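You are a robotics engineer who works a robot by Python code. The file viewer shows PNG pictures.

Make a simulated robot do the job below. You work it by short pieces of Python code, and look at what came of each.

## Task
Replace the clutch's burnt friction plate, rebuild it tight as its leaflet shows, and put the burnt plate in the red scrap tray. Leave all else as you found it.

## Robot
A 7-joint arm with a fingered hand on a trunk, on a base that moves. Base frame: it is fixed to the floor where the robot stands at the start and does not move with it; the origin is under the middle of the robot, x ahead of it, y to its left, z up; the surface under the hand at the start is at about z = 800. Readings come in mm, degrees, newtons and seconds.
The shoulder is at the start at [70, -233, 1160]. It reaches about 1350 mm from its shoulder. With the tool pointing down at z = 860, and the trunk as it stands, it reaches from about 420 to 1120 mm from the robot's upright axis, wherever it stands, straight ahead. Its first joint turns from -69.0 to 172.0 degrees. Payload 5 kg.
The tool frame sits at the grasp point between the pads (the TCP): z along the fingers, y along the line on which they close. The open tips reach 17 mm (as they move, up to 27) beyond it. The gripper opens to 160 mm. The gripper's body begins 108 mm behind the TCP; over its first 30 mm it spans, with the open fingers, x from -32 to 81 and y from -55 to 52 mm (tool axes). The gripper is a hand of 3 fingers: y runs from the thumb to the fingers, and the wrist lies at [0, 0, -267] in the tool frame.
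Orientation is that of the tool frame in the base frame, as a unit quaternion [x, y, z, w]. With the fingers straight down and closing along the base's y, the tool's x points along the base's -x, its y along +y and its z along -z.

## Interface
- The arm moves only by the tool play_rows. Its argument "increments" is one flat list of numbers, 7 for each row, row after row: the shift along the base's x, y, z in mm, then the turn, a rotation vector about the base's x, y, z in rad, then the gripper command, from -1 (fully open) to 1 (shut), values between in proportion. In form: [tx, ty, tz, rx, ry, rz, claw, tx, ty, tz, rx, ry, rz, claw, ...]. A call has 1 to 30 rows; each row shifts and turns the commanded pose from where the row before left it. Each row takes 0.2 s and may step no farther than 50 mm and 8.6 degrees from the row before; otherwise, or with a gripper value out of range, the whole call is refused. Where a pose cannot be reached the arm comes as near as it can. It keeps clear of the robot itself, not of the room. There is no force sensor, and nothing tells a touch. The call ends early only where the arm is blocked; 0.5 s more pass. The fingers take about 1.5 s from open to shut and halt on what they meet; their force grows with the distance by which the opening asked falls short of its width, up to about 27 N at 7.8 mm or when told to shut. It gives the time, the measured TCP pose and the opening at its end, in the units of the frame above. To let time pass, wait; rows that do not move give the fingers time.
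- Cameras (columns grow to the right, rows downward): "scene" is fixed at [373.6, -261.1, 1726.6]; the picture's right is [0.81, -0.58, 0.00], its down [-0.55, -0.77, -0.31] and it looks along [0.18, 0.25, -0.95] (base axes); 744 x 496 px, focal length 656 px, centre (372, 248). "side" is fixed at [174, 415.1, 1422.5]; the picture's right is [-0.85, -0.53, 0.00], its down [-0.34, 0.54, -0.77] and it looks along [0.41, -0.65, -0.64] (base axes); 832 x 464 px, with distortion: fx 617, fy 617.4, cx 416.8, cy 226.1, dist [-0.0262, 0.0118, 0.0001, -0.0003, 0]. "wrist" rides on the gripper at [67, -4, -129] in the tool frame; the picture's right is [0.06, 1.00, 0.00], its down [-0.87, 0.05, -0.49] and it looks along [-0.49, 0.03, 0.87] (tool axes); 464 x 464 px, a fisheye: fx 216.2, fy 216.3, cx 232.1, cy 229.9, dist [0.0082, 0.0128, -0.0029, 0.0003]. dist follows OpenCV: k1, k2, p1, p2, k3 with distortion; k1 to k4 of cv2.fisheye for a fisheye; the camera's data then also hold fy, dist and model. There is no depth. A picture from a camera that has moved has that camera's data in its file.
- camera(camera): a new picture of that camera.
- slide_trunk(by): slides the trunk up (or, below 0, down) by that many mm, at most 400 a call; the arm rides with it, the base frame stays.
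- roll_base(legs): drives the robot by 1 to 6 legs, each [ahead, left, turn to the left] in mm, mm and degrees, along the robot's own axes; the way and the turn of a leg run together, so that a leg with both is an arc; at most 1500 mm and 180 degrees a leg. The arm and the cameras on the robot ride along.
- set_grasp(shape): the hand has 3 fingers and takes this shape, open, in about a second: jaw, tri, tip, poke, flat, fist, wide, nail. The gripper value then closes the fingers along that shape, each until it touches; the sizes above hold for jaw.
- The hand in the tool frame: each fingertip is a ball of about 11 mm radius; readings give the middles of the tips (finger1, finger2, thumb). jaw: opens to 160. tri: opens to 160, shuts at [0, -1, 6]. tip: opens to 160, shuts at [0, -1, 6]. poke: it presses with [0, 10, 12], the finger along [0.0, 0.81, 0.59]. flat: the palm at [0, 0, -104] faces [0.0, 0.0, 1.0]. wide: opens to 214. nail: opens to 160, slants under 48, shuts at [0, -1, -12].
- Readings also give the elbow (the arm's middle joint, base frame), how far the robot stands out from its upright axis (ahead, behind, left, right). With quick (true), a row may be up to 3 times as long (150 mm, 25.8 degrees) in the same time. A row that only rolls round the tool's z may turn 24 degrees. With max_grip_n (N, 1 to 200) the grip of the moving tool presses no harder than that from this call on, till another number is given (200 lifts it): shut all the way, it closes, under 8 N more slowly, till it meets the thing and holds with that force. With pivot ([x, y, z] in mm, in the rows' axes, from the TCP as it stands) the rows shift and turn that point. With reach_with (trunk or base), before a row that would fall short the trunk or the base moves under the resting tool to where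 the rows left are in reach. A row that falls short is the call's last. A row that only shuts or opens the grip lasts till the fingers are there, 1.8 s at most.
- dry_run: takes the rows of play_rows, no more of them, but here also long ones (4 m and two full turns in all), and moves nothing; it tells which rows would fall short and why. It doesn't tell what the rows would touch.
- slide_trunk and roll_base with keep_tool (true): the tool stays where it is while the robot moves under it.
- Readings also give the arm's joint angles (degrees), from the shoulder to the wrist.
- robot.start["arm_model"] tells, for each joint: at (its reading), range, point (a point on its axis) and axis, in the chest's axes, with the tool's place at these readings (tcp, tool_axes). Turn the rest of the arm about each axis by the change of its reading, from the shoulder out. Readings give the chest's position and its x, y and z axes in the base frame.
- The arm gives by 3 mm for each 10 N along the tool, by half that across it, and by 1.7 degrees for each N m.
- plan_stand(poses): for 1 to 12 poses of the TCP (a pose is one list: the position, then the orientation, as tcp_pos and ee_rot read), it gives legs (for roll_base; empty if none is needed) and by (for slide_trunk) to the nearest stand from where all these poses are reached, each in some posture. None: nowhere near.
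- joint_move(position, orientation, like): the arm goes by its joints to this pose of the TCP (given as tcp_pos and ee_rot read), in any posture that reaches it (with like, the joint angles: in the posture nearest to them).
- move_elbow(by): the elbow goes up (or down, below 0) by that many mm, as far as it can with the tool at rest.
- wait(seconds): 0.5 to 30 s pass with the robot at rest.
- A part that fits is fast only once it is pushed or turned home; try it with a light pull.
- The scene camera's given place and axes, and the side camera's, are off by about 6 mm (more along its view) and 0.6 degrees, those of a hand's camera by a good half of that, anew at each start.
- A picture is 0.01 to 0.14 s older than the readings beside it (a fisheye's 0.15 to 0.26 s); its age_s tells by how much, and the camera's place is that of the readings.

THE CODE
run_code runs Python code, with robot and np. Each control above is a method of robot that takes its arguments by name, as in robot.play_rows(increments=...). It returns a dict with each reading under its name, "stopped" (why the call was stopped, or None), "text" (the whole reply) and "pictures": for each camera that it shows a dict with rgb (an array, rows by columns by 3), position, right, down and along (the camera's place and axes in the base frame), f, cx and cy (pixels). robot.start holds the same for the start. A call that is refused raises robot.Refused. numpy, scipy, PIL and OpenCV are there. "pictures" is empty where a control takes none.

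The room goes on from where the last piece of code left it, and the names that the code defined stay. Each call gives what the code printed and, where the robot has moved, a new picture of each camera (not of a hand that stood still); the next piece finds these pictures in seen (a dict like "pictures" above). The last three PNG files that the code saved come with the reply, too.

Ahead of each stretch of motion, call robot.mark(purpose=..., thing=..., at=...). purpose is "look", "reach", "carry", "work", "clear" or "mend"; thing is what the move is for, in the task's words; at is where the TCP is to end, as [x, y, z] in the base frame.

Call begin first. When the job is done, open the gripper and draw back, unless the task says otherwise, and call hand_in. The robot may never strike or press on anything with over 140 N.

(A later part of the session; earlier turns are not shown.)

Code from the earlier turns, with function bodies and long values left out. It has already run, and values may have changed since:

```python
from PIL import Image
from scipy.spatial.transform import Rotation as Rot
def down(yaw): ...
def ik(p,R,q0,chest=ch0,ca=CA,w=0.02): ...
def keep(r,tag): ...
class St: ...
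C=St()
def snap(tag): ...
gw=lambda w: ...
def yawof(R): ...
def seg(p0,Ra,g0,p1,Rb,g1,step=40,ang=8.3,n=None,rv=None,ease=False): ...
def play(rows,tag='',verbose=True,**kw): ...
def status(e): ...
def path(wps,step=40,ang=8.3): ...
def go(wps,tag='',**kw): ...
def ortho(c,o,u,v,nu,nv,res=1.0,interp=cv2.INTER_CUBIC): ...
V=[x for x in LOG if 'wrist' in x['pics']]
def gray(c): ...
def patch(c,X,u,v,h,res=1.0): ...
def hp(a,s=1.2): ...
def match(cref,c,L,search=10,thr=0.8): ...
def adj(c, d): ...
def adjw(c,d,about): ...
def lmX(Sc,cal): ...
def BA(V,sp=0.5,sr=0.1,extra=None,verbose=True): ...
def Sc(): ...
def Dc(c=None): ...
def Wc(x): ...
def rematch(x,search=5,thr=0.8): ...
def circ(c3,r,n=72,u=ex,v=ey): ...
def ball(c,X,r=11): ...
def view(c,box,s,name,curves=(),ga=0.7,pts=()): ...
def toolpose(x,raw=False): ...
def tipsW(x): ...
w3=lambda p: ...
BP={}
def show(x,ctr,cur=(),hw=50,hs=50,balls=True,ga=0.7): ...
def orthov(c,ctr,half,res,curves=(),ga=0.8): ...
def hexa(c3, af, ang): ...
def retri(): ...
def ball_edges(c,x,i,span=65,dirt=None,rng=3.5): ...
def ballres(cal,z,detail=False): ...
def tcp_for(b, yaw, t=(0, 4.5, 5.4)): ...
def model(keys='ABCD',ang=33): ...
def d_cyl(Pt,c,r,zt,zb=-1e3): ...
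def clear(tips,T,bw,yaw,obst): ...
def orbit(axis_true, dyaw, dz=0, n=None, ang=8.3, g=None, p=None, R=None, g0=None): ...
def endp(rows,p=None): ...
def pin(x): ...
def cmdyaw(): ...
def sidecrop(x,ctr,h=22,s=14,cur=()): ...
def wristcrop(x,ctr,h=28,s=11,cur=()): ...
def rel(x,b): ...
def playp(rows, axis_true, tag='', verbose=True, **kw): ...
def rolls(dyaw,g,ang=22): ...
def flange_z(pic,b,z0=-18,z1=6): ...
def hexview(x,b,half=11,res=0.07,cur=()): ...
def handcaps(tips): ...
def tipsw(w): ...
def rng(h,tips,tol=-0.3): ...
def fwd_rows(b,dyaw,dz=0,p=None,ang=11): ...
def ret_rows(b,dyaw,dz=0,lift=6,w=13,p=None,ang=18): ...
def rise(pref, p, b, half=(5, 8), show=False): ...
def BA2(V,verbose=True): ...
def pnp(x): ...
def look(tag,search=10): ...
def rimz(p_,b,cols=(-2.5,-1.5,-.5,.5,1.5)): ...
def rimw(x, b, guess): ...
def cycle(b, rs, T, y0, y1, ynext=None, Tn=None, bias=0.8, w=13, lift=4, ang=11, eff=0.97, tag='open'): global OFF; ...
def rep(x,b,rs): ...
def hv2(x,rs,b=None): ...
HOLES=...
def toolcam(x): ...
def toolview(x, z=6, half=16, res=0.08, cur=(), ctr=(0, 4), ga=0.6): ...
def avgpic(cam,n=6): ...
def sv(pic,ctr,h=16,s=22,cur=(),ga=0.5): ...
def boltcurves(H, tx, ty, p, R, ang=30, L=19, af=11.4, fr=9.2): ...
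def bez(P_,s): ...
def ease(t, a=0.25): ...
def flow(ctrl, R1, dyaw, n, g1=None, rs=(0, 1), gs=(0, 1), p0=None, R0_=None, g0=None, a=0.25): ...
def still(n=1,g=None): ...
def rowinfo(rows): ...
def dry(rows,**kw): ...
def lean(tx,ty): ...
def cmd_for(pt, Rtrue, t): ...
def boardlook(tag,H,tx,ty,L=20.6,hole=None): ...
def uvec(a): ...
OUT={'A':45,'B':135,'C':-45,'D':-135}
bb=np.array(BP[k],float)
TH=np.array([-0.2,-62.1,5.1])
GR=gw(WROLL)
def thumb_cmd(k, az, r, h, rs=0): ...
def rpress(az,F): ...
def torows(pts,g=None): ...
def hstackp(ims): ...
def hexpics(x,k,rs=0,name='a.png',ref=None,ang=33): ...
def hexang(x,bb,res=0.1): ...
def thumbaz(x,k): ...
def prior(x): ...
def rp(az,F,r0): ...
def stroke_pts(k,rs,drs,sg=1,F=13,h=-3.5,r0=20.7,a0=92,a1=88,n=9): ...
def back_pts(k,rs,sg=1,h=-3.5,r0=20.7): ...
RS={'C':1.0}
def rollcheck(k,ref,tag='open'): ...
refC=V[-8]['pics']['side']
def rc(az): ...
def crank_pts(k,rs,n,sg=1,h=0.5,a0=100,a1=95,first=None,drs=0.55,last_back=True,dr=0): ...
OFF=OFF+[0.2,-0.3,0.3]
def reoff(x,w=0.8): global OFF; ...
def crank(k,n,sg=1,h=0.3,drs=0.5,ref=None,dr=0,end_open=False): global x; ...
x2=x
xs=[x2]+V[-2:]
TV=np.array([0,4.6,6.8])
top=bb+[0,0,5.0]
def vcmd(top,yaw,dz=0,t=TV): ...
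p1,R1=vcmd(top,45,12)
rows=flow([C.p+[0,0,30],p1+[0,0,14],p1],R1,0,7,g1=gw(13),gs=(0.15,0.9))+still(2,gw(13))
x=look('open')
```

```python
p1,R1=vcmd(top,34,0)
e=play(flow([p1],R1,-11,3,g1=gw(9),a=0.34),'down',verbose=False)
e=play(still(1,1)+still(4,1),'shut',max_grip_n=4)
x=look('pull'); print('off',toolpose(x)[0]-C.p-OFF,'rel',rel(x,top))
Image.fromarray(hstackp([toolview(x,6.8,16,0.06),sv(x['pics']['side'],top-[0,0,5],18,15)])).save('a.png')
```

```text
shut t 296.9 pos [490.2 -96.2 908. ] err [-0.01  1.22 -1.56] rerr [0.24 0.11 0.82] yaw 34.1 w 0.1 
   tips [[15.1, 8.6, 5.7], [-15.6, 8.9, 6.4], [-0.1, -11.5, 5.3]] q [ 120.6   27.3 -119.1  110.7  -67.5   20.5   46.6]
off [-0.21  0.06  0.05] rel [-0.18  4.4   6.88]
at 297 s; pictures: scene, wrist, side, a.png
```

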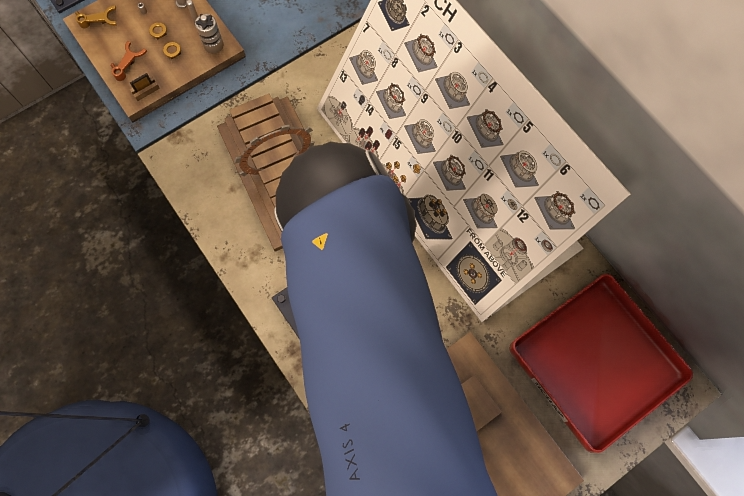

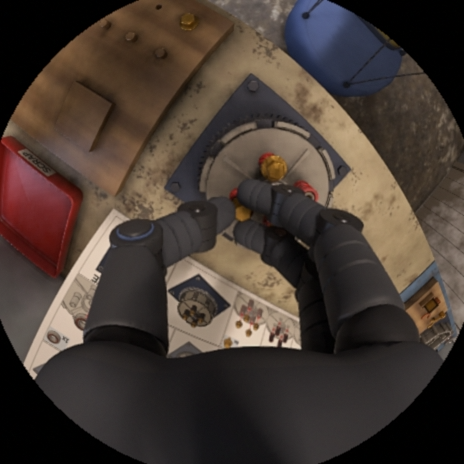

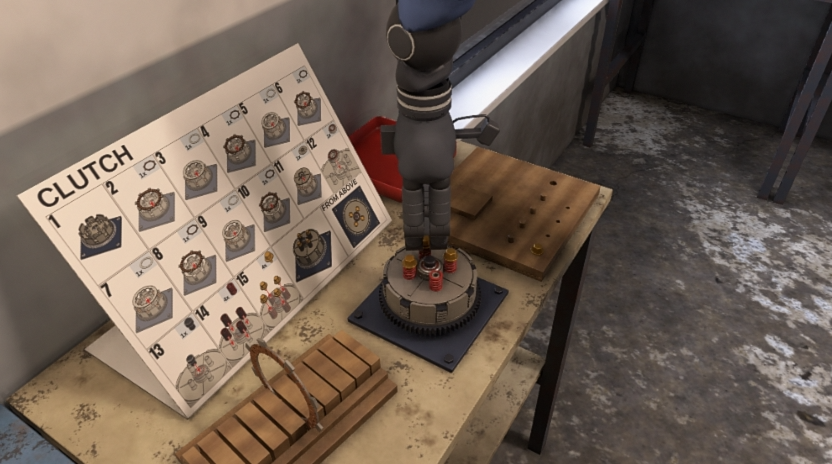

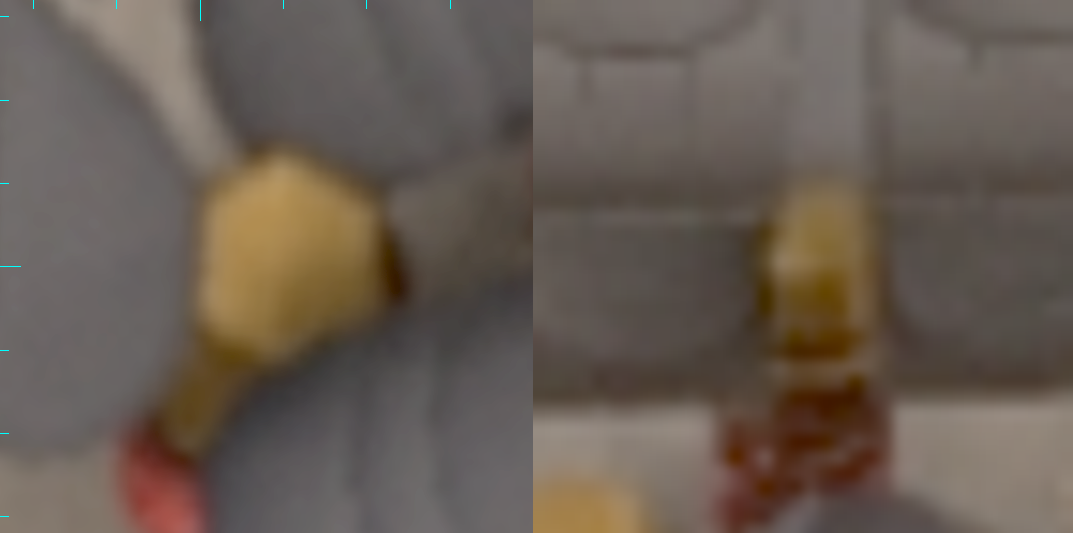

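```python
robot.mark(purpose='carry',thing='clutch bolt',at=[490,-96,930])
rows=[]
for dz,dy in ((1.5,4),(2.5,4),(3,2),(4,0),(6,0),(4,0)):
    rows+=orbit(top,dy,dz,n=1,p=endp(rows) if rows else None,g=1)
e=play(rows+still(2),'up')
x=look('pull'); p,R=toolpose(x); print('off',p-C.p-OFF)
Image.fromarray(hstackp([toolview(x,6.8,16,0.06),sv(x['pics']['side'],p-[0,0,22],24,11)])).save('a.png')
```

```text
up t 298.8 pos [490.  -96.5 927.1] err [-0.83  0.42 -3.46] rerr [0.05 0.05 0.64] yaw 43.9 w 0.1 
   tips [[15.3, 7.8, 6.1], [-15.6, 8.9, 6.4], [0.1, -9.4, 4.1]] q [ 122.8   26.9 -119.7  110.7  -67.2   22.4   37. ]
off [-0.68  0.05 -0.74]
at 299 s; pictures: scene, wrist, side, a.png
```

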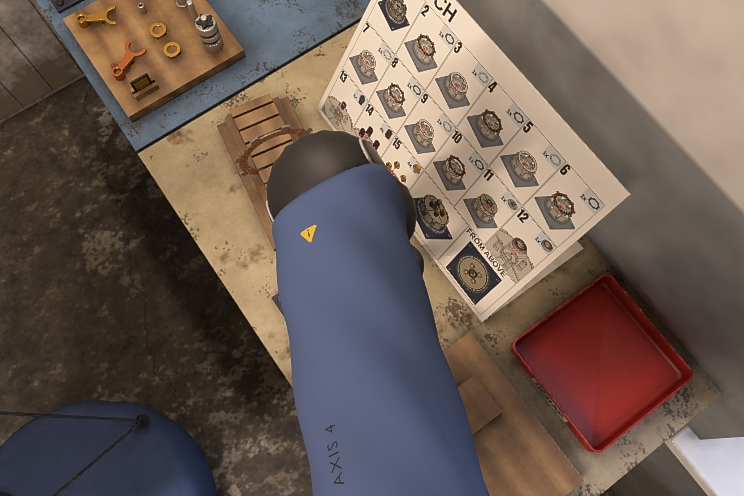

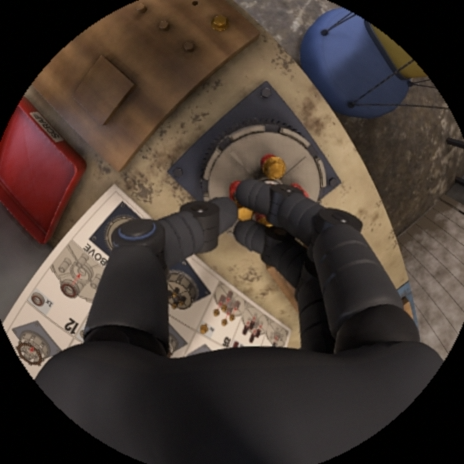

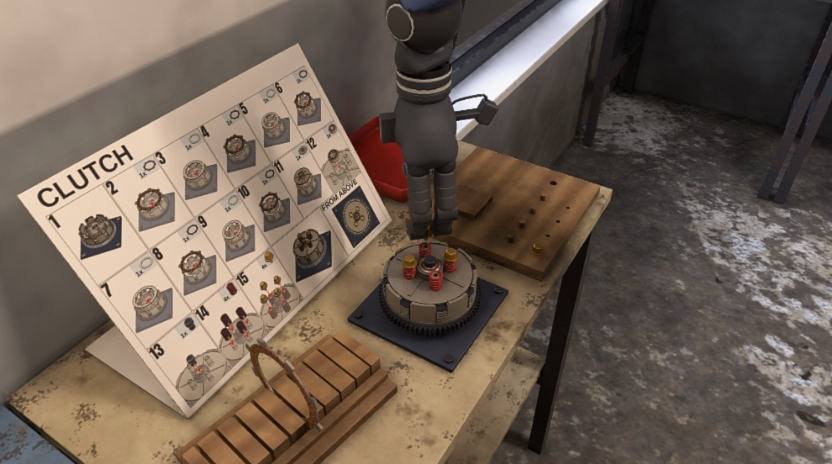

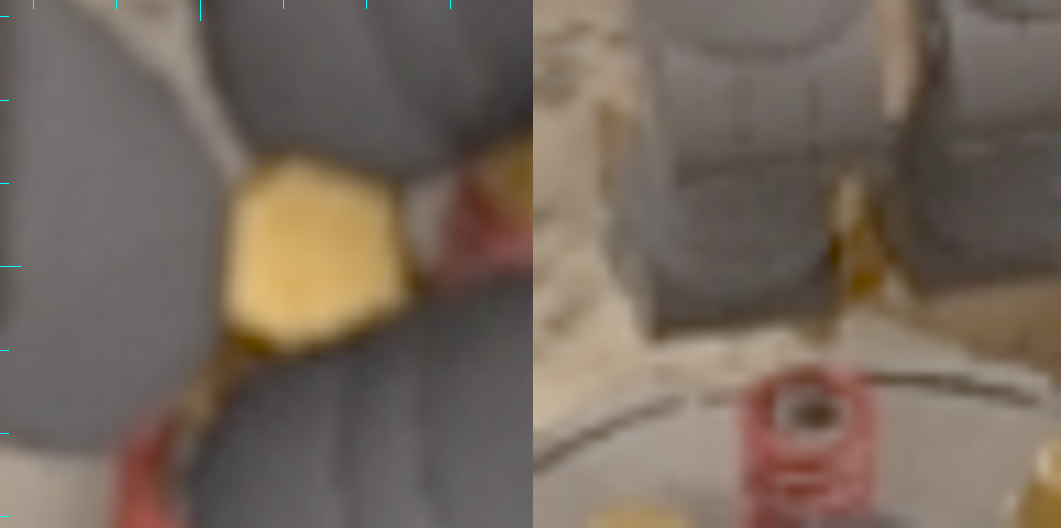

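```python
sa=avgpic('side',6); wa=avgpic('wrist',6); xa=dict(x); xa['pics']=dict(x['pics']); xa['pics']['wrist']=wa
p,R=toolpose(x); ims=[sv(sa,p-[0,0,20],13,15)]; im2=[toolview(xa,6.9,14,28/390.)]
for ty in (-3,-9,-15):
    ims.append(sv(sa,p-[0,0,20],13,15,boltcurves((-0.6,6.9,6.9),0,ty,p,R,90,L=20)+[(circ(bb*[1,1,0]+[0,0,886],3),(255,255,0))]))
    im2.append(toolview(xa,6.9,14,28/390.,boltcurves((-0.6,6.9,6.9),0,ty,np.zeros(3),np.eye(3),90,L=20)))
a_=hstackp(ims); b_=hstackp(im2); w_=min(a_.shape[1],b_.shape[1])
Image.fromarray(np.vstack([a_[:,:w_],b_[:,:w_]])).save('a.png')
```

```text
at 299 s; pictures: a.png
```

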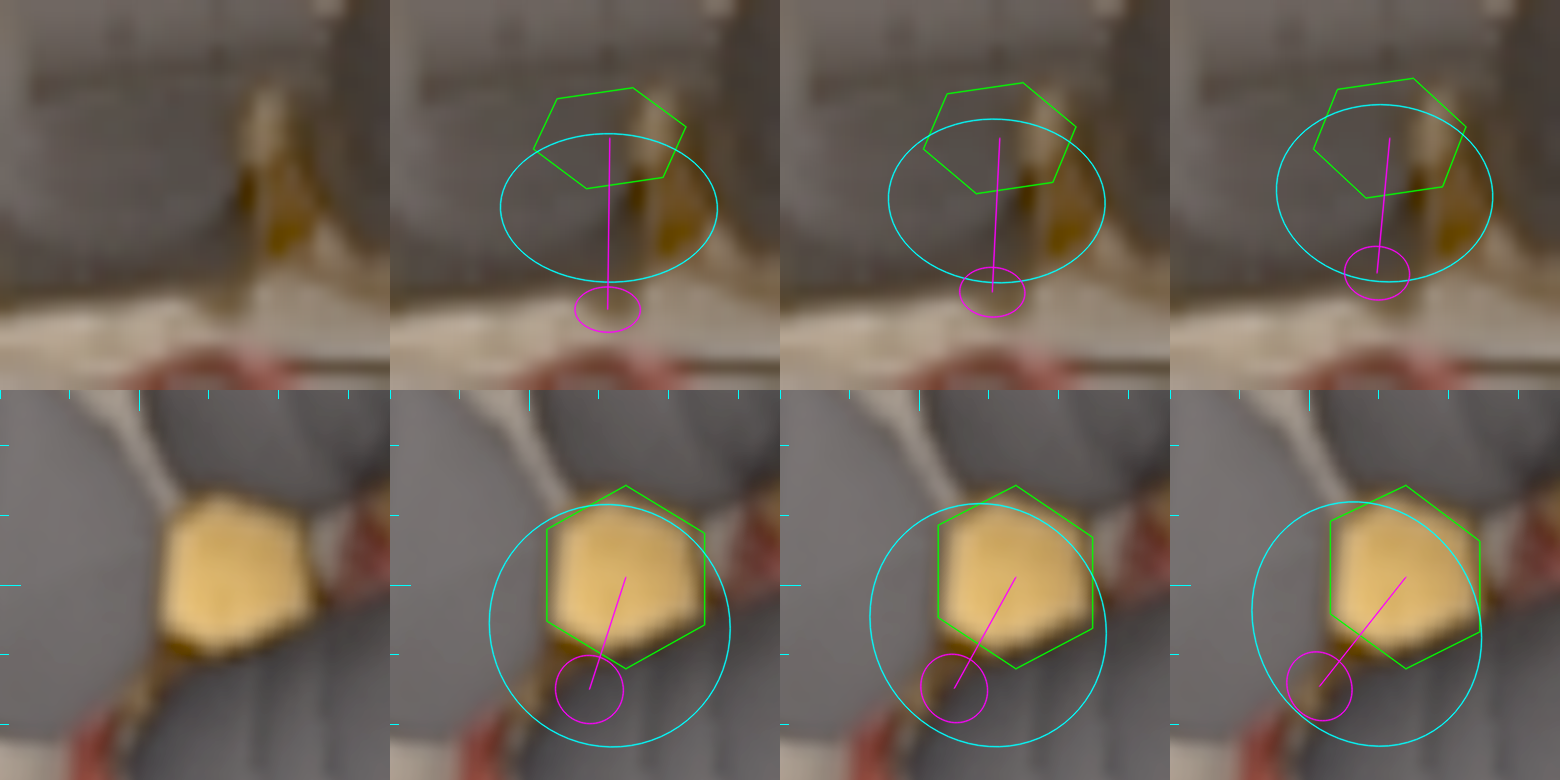

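```python
reoff(x); RERR=Rot.from_rotvec(np.radians([0.05,-0.1,0.65])).as_matrix()
HB=(-0.6,6.9,6.9); TY=-8.5; TIP=np.array(HB)+lean(0,TY)@[0,0,20]
def to_hole(hole,TY,TIP,dyaw,n=12,gap=3.0):
    Rt=down(18)@lean(0,TY).T
    p1,R1=cmd_for(hole+[0,0,gap],Rt,TIP)
    mid=C.p+(p1-C.p)*[0.35,0.35,0]+[0,0,16]
    rows=flow([mid,p1*[1,1,0]+[0,10,C.p[2]+5],p1+[0,0,55],p1],R1,dyaw,n,rs=(0,0.9))+still(2)
    robot.mark(purpose='carry',thing='clutch bolt',at=list(map(float,p1+OFF-[0,0,9])))
    rowinfo(rows); print((C.p+np.cumsum(np.array(rows)[:,:3],0)).round(0).tolist())
    return rows
rows=to_hole(HOLES[1],TY,TIP,18-44)
e=play(rows,'over hole')
x=boardlook('open',HB,0,TY,L=20,hole=HOLES[1])
```

```text
14 rows, max step 29.3 mm, 3.0 deg
[[488.0, -101.0, 932.0], [481.0, -114.0, 934.0], [469.0, -135.0, 936.0], [454.0, -160.0, 937.0], [439.0, -185.0, 936.0], [424.0, -210.0, 933.0], [410.0, -235.0, 926.0], [397.0, -258.0, 914.0], [387.0, -276.0, 893.0], [385.0, -282.0, 870.0], [385.0, -283.0, 855.0], [385.0, -283.0, 850.0], [385.0, -283.0, 850.0], [385.0, -283.0, 850.0]]
over hole t 301.7 pos [ 386.5 -282.2  849.5] err [ 1.95  0.65 -0.93] rerr [-0.24  0.13  0.67] yaw 18.0 w 0.1 
   tips [[15.3, 7.8, 6.1], [-15.6, 8.9, 6.4], [0.1, -9.4, 4.1]] q [ 122.6   53.6 -126.   125.2  -65.8   15.4   50.9]
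pnp [ 385.23 -281.96  849.21] 18 off [ 0.68  0.89 -1.22] pos-C [ 1.95  0.65 -0.93] tips [[15.3, 7.8, 6.1], [-15.6, 8.9, 6.4], [0.1, -9.4, 4.1]]
tip [ 383.27 -274.42  823.39]
at 302 s; pictures: scene, wrist, side, a.png
```

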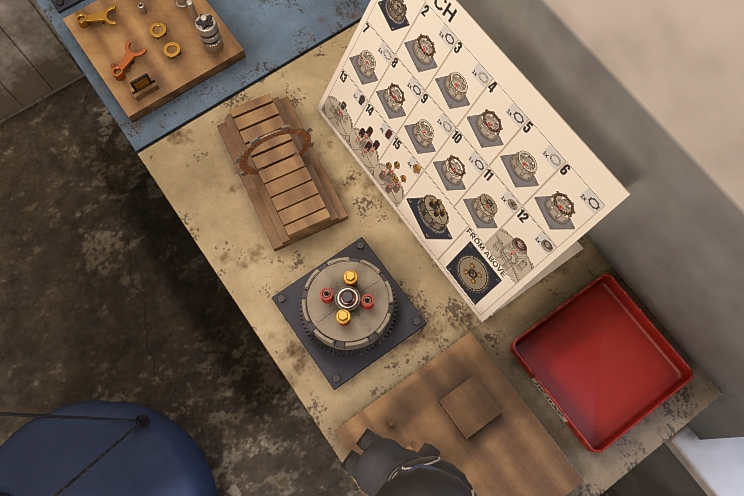

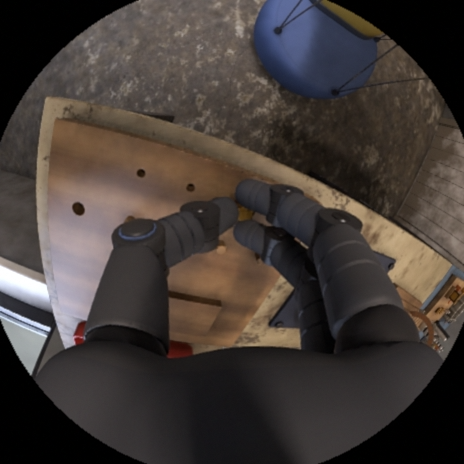

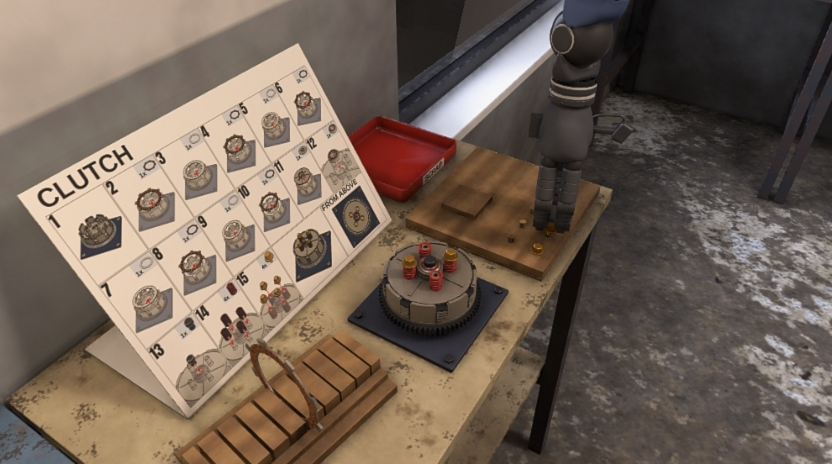

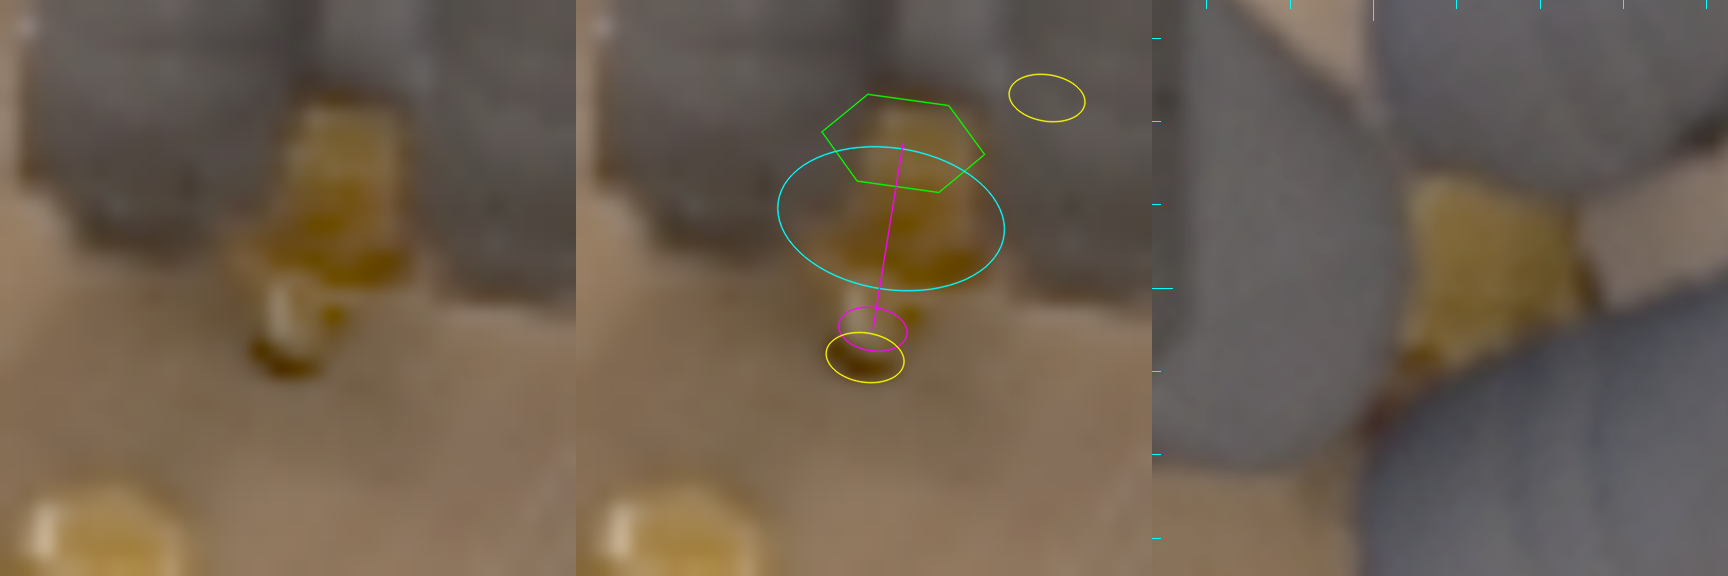

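```python
reoff(x,1.0)
e=play([[0.85,-0.55,-1.5,0,0,0,1],[0,0,-2,0,0,0,1],[0,0,-2,0,0,0,1],[0,0,-2,0,0,0,1]]+still(2),'in')
x=boardlook('pull',HB,0,TY,L=20,hole=HOLES[1]); print(toolpose(x)[0]-C.p-OFF)
```

```text
in t 303.0 pos [ 385.2 -282.8  844.7] err [-0.2   0.6   1.77] rerr [ 0.36 -0.01  0.76] yaw 18.1 w 0.1 
   tips [[15.1, 8.4, 5.0], [-15.6, 8.9, 6.4], [0.1, -9.4, 4.1]] q [ 122.    54.  -126.   125.   -65.4   15.    50.3]
pnp [ 385.99 -282.2   845.09] 17 off [0.59 1.2  2.16] pos-C [-0.2   0.6   1.77] tips [[15.1, 8.4, 5.0], [-15.6, 8.9, 6.4], [0.1, -9.4, 4.1]]
tip [ 384.1  -274.44  819.33]
[-0.09  0.31  3.38]
at 303 s; pictures: scene, wrist, side, a.png
```

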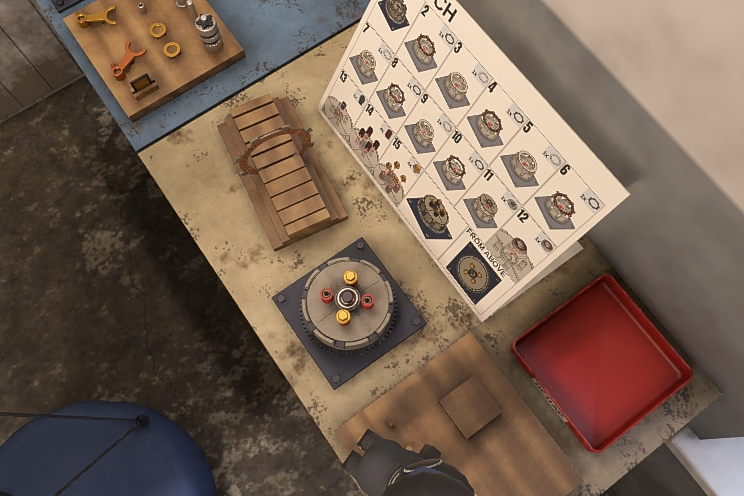

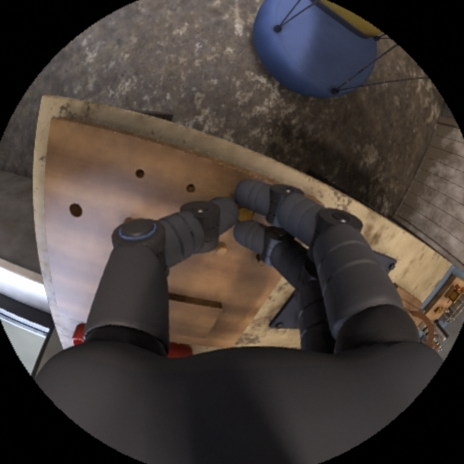

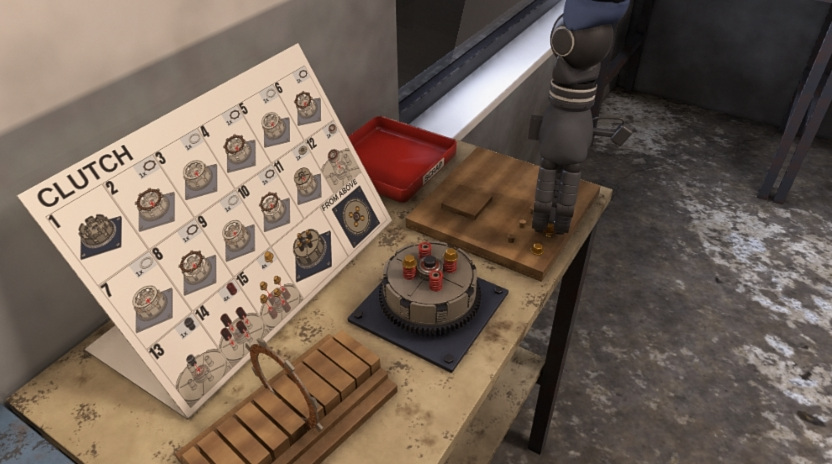

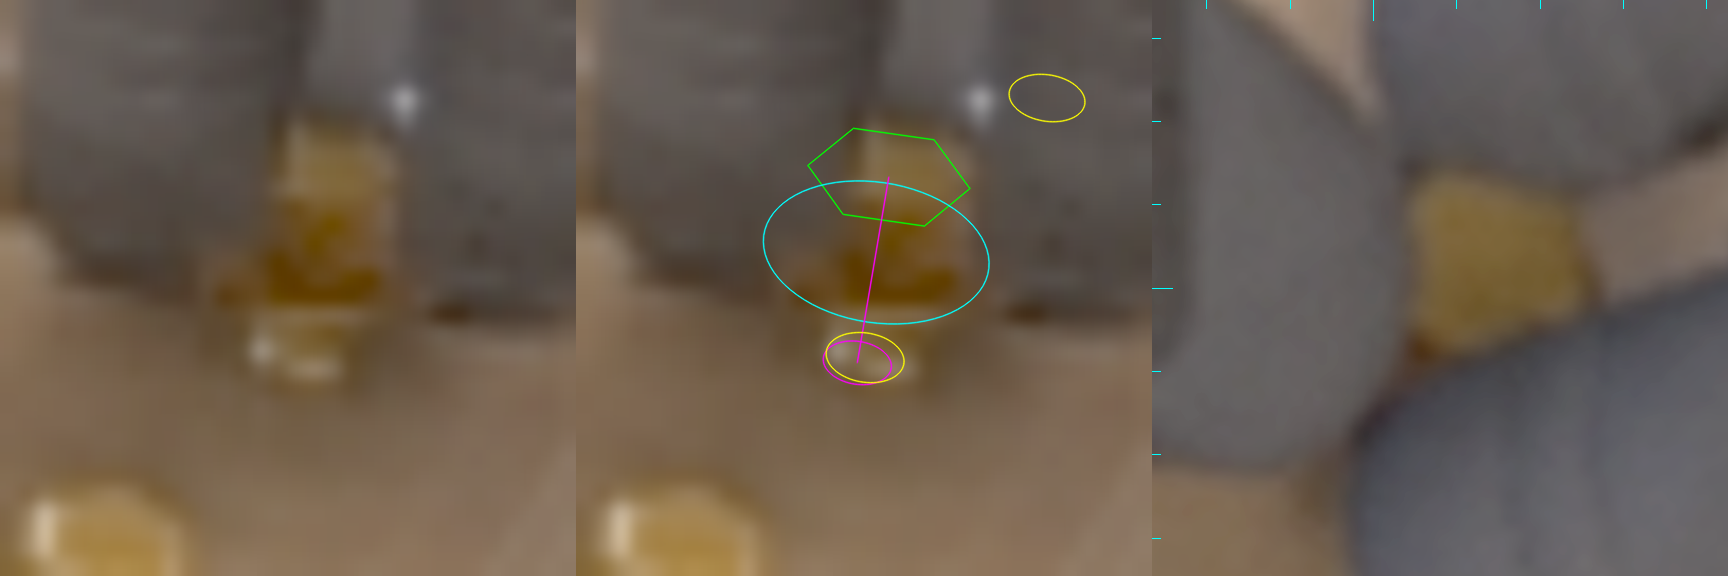

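```python
robot.mark(purpose='mend',thing='clutch bolt',at=[386.8,-283,841])
d=0.6*uvec(18)-0.6*uvec(108)
e=play([[0,0,4.0,0,0,0,1],[d[0],d[1],0.3,0,0,0,1],[0,0,-1.2,0,0,0,1],[0,0,-1.3,0,0,0,1],[0,0,-1.3,0,0,0,1]]+still(2),'in')
x=boardlook('pull',HB,0,TY,L=20,hole=HOLES[1]); print(toolpose(x)[0]-C.p-OFF)
```

```text
in t 304.5 pos [ 386.9 -283.   841.3] err [ 0.74  0.79 -2.13] rerr [ 0.26 -0.14  0.64] yaw 18.0 w 0.1 
   tips [[14.7, 6.5, 4.8], [-15.6, 8.9, 6.4], [0.1, -9.4, 4.1]] q [ 121.7   54.  -126.   125.   -65.4   14.6   50.3]
pnp [ 386.98 -283.23  841.6 ] 18 off [ 0.82  0.56 -1.83] pos-C [ 0.74  0.79 -2.13] tips [[14.7, 6.5, 4.8], [-15.6, 8.9, 6.4], [0.1, -9.4, 4.1]]
tip [ 385.09 -275.51  815.82]
[ 0.15 -0.34 -0.61]
at 305 s; pictures: scene, wrist, side, a.png
```

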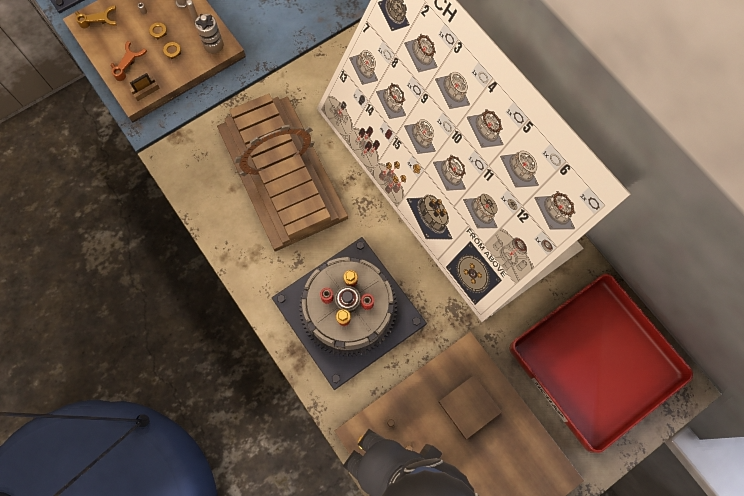

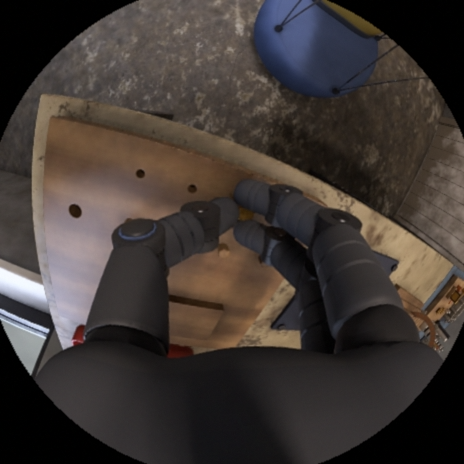

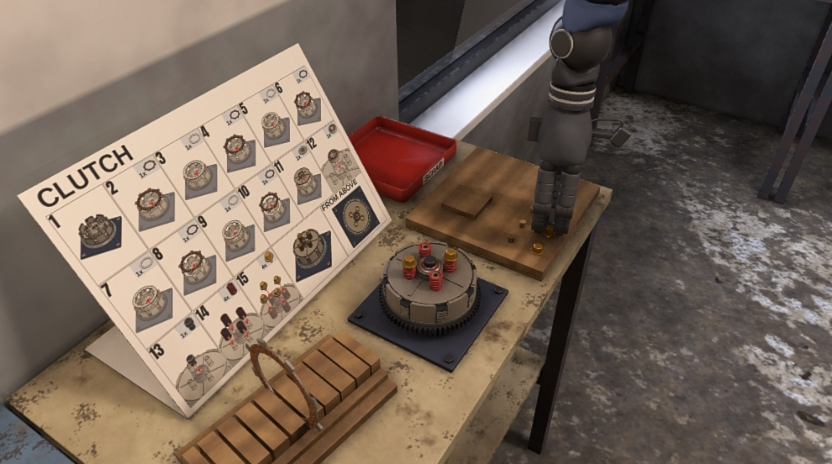

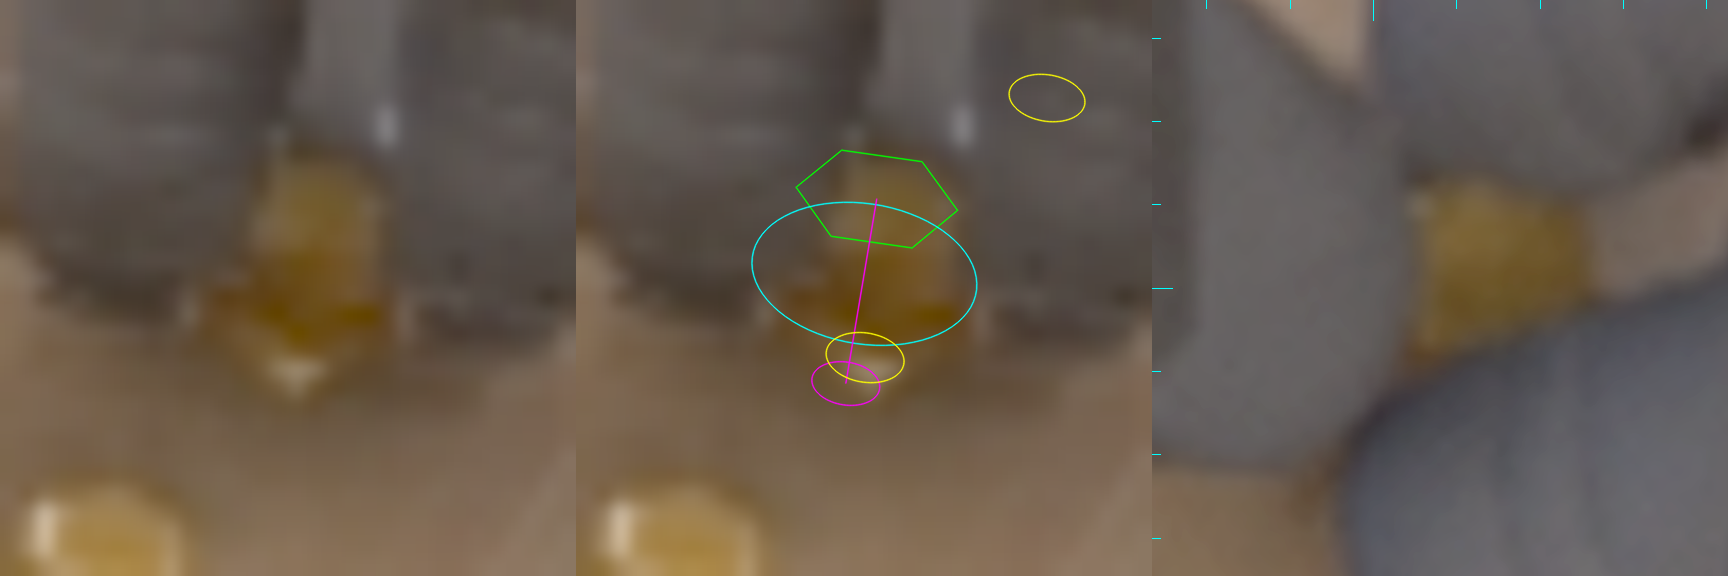

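```python
robot.mark(purpose='carry',thing='clutch bolt',at=[386.8,-283,839.5])
e=play([[-0.3,0,-1.2,0,0,0,1],[-0.2,0,-1.0,0,0,0,1]]+still(1),'in',verbose=False); print(e['pos']-C.p-OFF)
robot.mark(purpose='clear',thing='clutch bolt',at=[386.8,-283,856])
g_=gw(14); e=play([[0,0,0,0,0,0,g_],[0,0,5,0,0,0,g_],[0,0,11,0,0,0,g_]],'off',verbose=False,max_grip_n=200)
def to_crank(k,dyaw,n=12,sg=1,rs=0,lift=80):
    yaw=OUT[k]+90; bb=np.array(BP[k],float)
    p1,R1=cmd_for(bb+22*uvec(OUT[k]-sg*100)+[0,0,17+rs],down(yaw),TH)
    rows=flow([C.p+[0,0,lift],(p1*0.7+C.p*0.3)*[1,1,0]+[0,0,p1[2]+40],p1],R1,dyaw,n,g1=GR,gs=(0.1,0.8),rs=(0.08,0.95))+still(2,GR)
    robot.mark(purpose='reach',thing='clutch bolt',at=list(map(float,p1+OFF-[0,0,16])))
    rowinfo(rows); print((C.p+np.cumsum(np.array(rows)[:,:3],0)).round(0).tolist())
    return rows
rows=to_crank('D',-45-18,11)
e=play(rows,'over D')
bb=np.array(BP['D'],float)
x=look('open'); p,R=toolpose(x); print('off',p-C.p-OFF,len(x['obs']),np.degrees(Rot.from_matrix(R@C.R.T).as_rotvec()),'thumb',thumbaz(x,'D'))
show(x,bb,model('AD'),hw=70,hs=100)
```

```text
[-0.73 -0.31 -1.31]
13 rows, max step 37.2 mm, 7.8 deg
[[386.0, -283.0, 864.0], [388.0, -277.0, 883.0], [397.0, -255.0, 906.0], [409.0, -224.0, 923.0], [422.0, -190.0, 933.0], [435.0, -156.0, 938.0], [448.0, -121.0, 939.0], [461.0, -87.0, 936.0], [473.0, -56.0, 929.0], [480.0, -38.0, 922.0], [482.0, -32.0, 919.0], [482.0, -32.0, 919.0], [482.0, -32.0, 919.0]]
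over D t 309.7 pos [481.9 -29.9 918.1] err [-0.22  2.6  -1.36] rerr [-0.31 -0.07  0.73] yaw -44.9 w 99.4 
   tips [[15.2, 59.6, 6.3], [-15.5, 60.1, 6.6], [0.2, -62.4, 5.2]] q [ 118.    22.5 -113.3  109.3  -70.7   20.3  130.2]
off [-0.08 -0.89 -0.71] 48 [0.01 0.18 0.63] thumb (np.float64(-97.4), np.float64(21.7), np.float64(16.4))
at 310 s; pictures: scene, wrist, side, a.png, b.png
```

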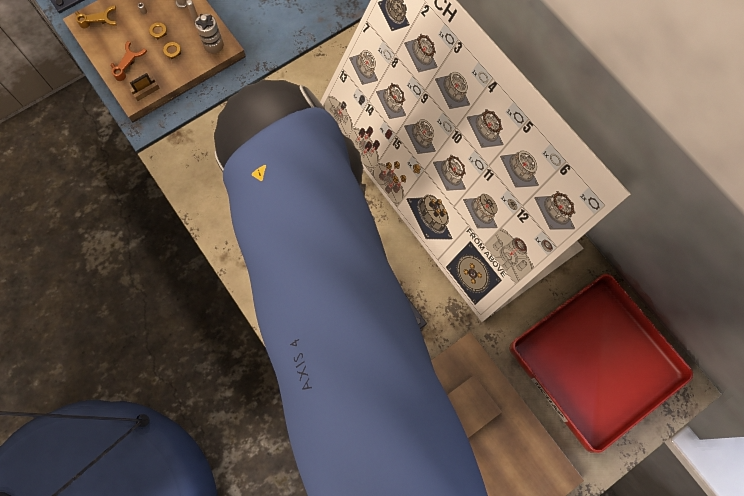

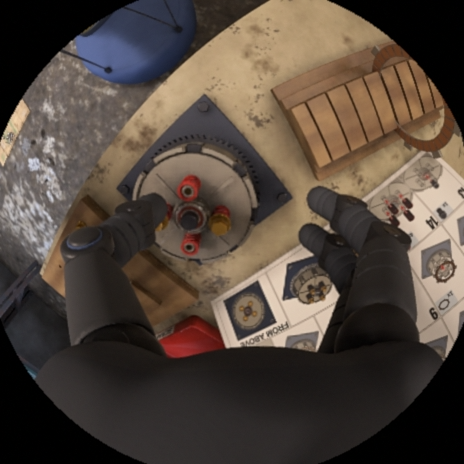

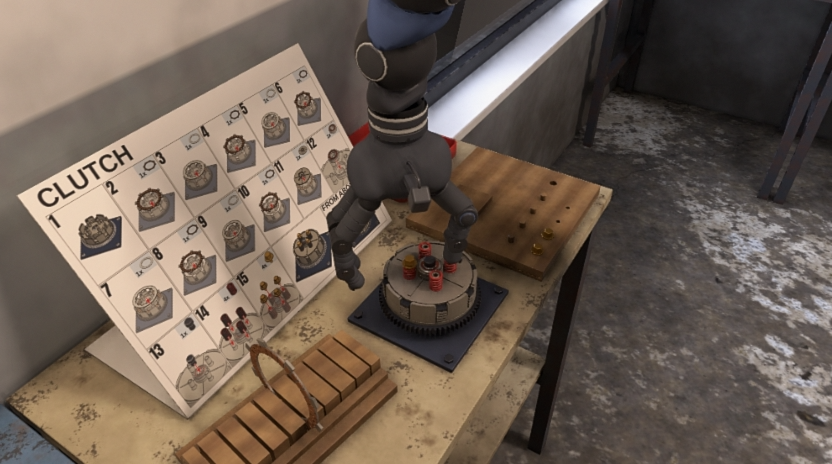

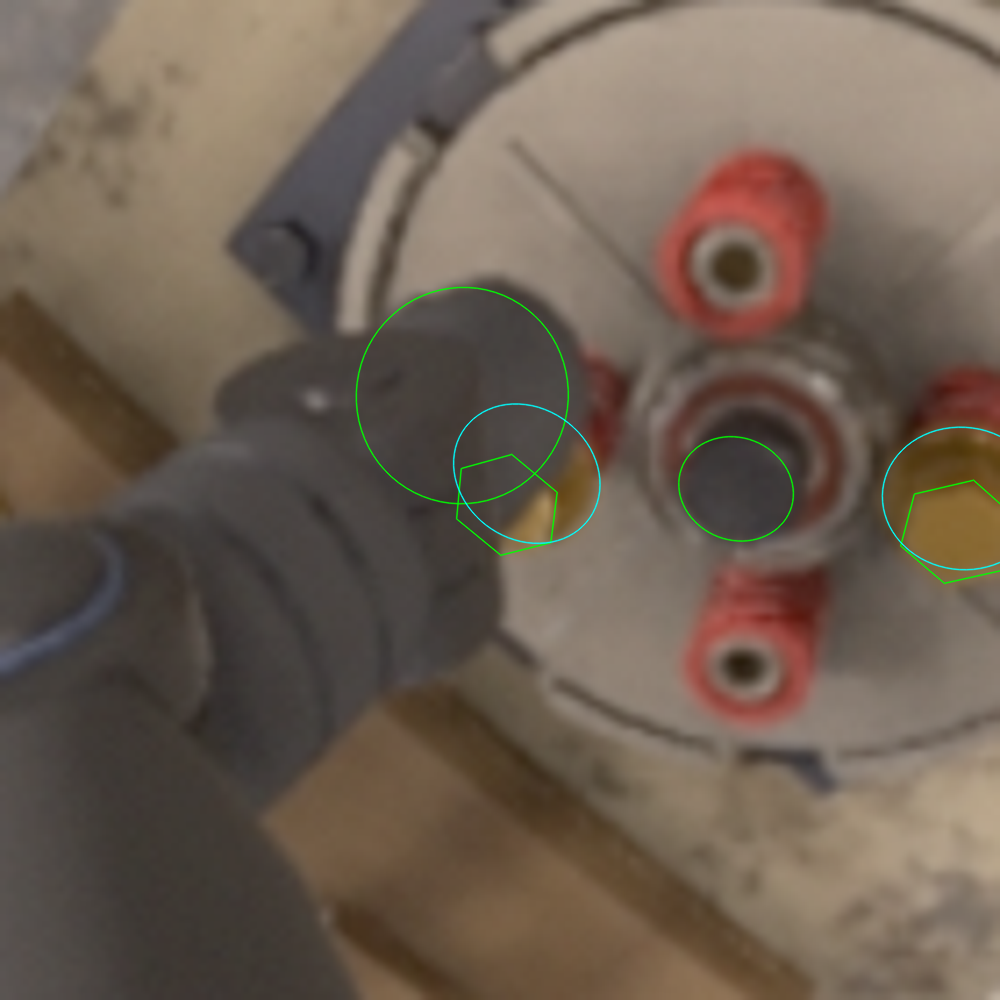

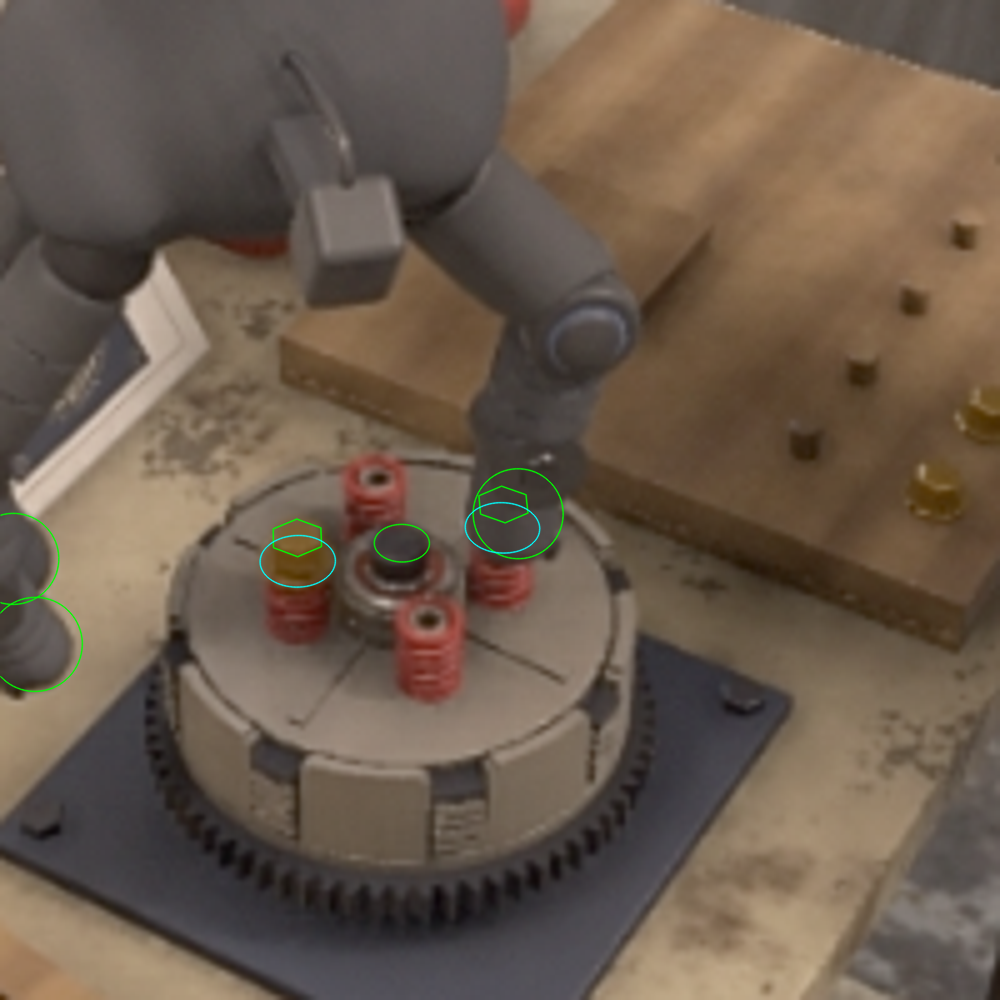

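```python
def stroke2(k,rs,sg,h,drs,back,a0=100,a1=95,dr=0):
    P_=[thumb_cmd(k,sg*a,r_,h+0.5,rs) for a,r_ in ((62,25),(16,25),(-30,25),(-72,24),(-a0,22))] if back else [thumb_cmd(k,-sg*a0,22,h+7,rs),thumb_cmd(k,-sg*a0,21.5,h+0.5,rs)]
    P_.append(thumb_cmd(k,-sg*(a0-3),rc(a0)+0.6+dr,h,rs))
    for a in np.linspace(-(a0-3),a1,9)[1:]: P_.append(thumb_cmd(k,sg*a,rc(a)+dr,h,rs+sg*drs*(a+a0)/(a0+a1)))
    P_.append(thumb_cmd(k,sg*(a1+3),22,h+0.5,rs+sg*drs))
    return P_
def crank2(k,n,ref,sg=1,h=0.0,drs=0.5,first=False,dr=0,lim=(0,5.0)):
    global x
    bb=np.array(BP[k],float); pts=[]
    for j in range(n):
        pts+=stroke2(k,RS[k],sg,h,drs,back=not(first and j==0),dr=dr); RS[k]=float(np.clip(RS[k]+sg*drs,*lim))
    rows=torows(pts)
    if len(rows)>=29:
        play(rows[:len(rows)-15],'crank',verbose=False); rows=rows[len(rows)-15:]
    e=play(rows+still(2),'crank',verbose=False)
    x=look('pull'); r_=rise(ref,x['pics']['side'],bb); rw=round(rimw(x,bb,RS[k])+8,2)
    print('rs %.1f'%RS[k],'thumb',*thumbaz(x,k),'hex',*hexang(x,bb+[0,0,RS[k]]),'off',(toolpose(x)[0]-C.p-OFF).round(1),'pos',(x['pos']-C.p-OFF).round(1),'side',*r_,'wrist',rw)
    reoff(x); return r_,rw
def strip(xs,k,name='a.png'):
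    bb=np.array(BP[k],float)
    Image.fromarray(np.vstack([hstackp([orthov(Wc(v),bb+[0,0,.4],14,0.09,[],0.6)[:300,:300] for v in xs]),hstackp([sidecrop(v,bb-[0,0,3],15,10)[:300,:300] for v in xs])])).save(name)
reoff(x); RERR=R@C.R.T; RS['D']=0.0; refD=refC
robot.mark(purpose='work',thing='clutch bolt',at=list(map(float,thumb_cmd('D',98,22,1,4)+OFF)))
n0=len(V)
crank2('D',2,refD,first=True); crank2('D',2,refD)
strip(V[n0:],'D')
```

```text
rs 1.0 thumb 102.3 23.2 0.9 hex 0.5 0.56 off [ 1.  -0.1 -0.5] pos [ 2.1  0.8 -1.7] side 0.05 0.95 wrist 0.7
rs 2.0 thumb 106.7 22.1 3.9 hex 1.2 0.56 off [0.3 0.1 1.8] pos [-0.2  0.6  1.5] side 0.75 0.95 wrist 1.6
at 323 s; pictures: scene, wrist, side, a.png
```

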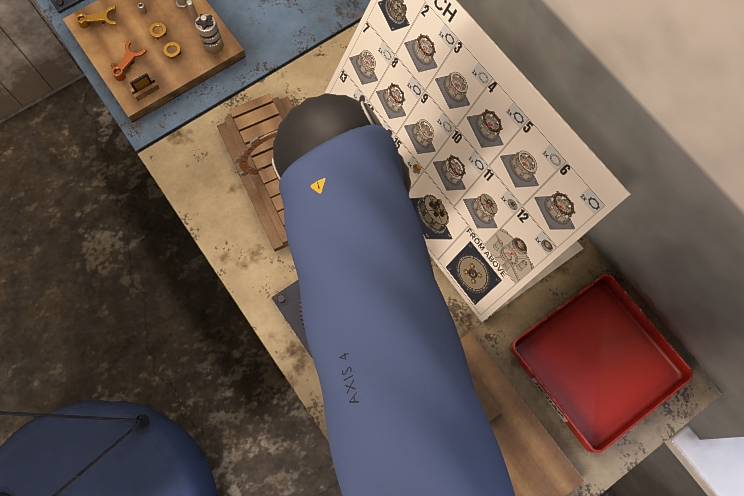

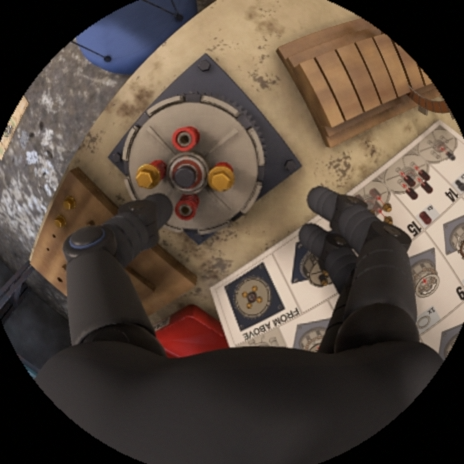

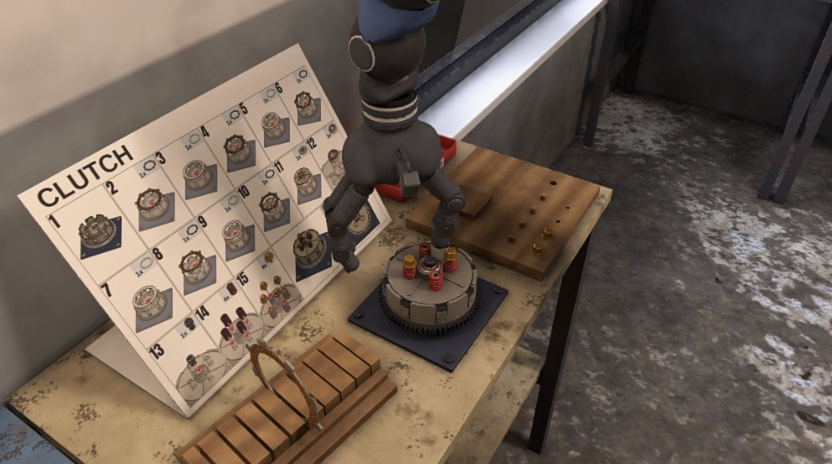

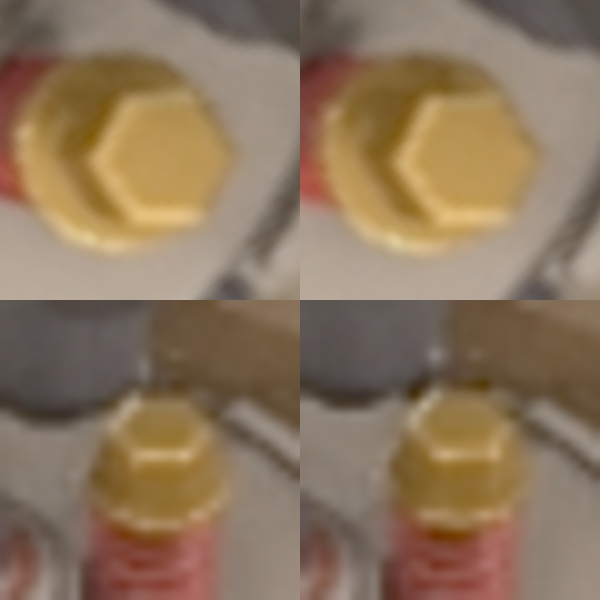

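```python
RS['D']=1.4; n0=len(V)
for i in range(3):
    r_,rw=crank2('D',2,refD,drs=0.5); RS['D']=float(np.clip((r_[0]+0.3+rw)/2,RS['D']-0.8,RS['D']))
strip(V[n0:],'D'); print(RS)
```

```text
rs 2.4 thumb 106.4 22.1 2.6 hex 3.0 0.55 off [ 0.1 -0.   0.1] pos [-0.  -0.6  0.3] side 1.35 0.95 wrist 2.15
rs 2.9 thumb 100.7 21.3 5.5 hex 7.4 0.55 off [0.1 0.2 1.7] pos [-1.3  0.6  1.9] side 1.95 0.95 wrist 2.65
rs 3.5 thumb 98.7 21.6 4.2 hex 4.1 0.58 off [-0.1 -0.3  0.1] pos [-0.   0.3 -0.2] side 2.75 0.96 wrist 3.35
{'C': 5.0, 'D': 3.2}
at 344 s; pictures: scene, wrist, side, a.png
```

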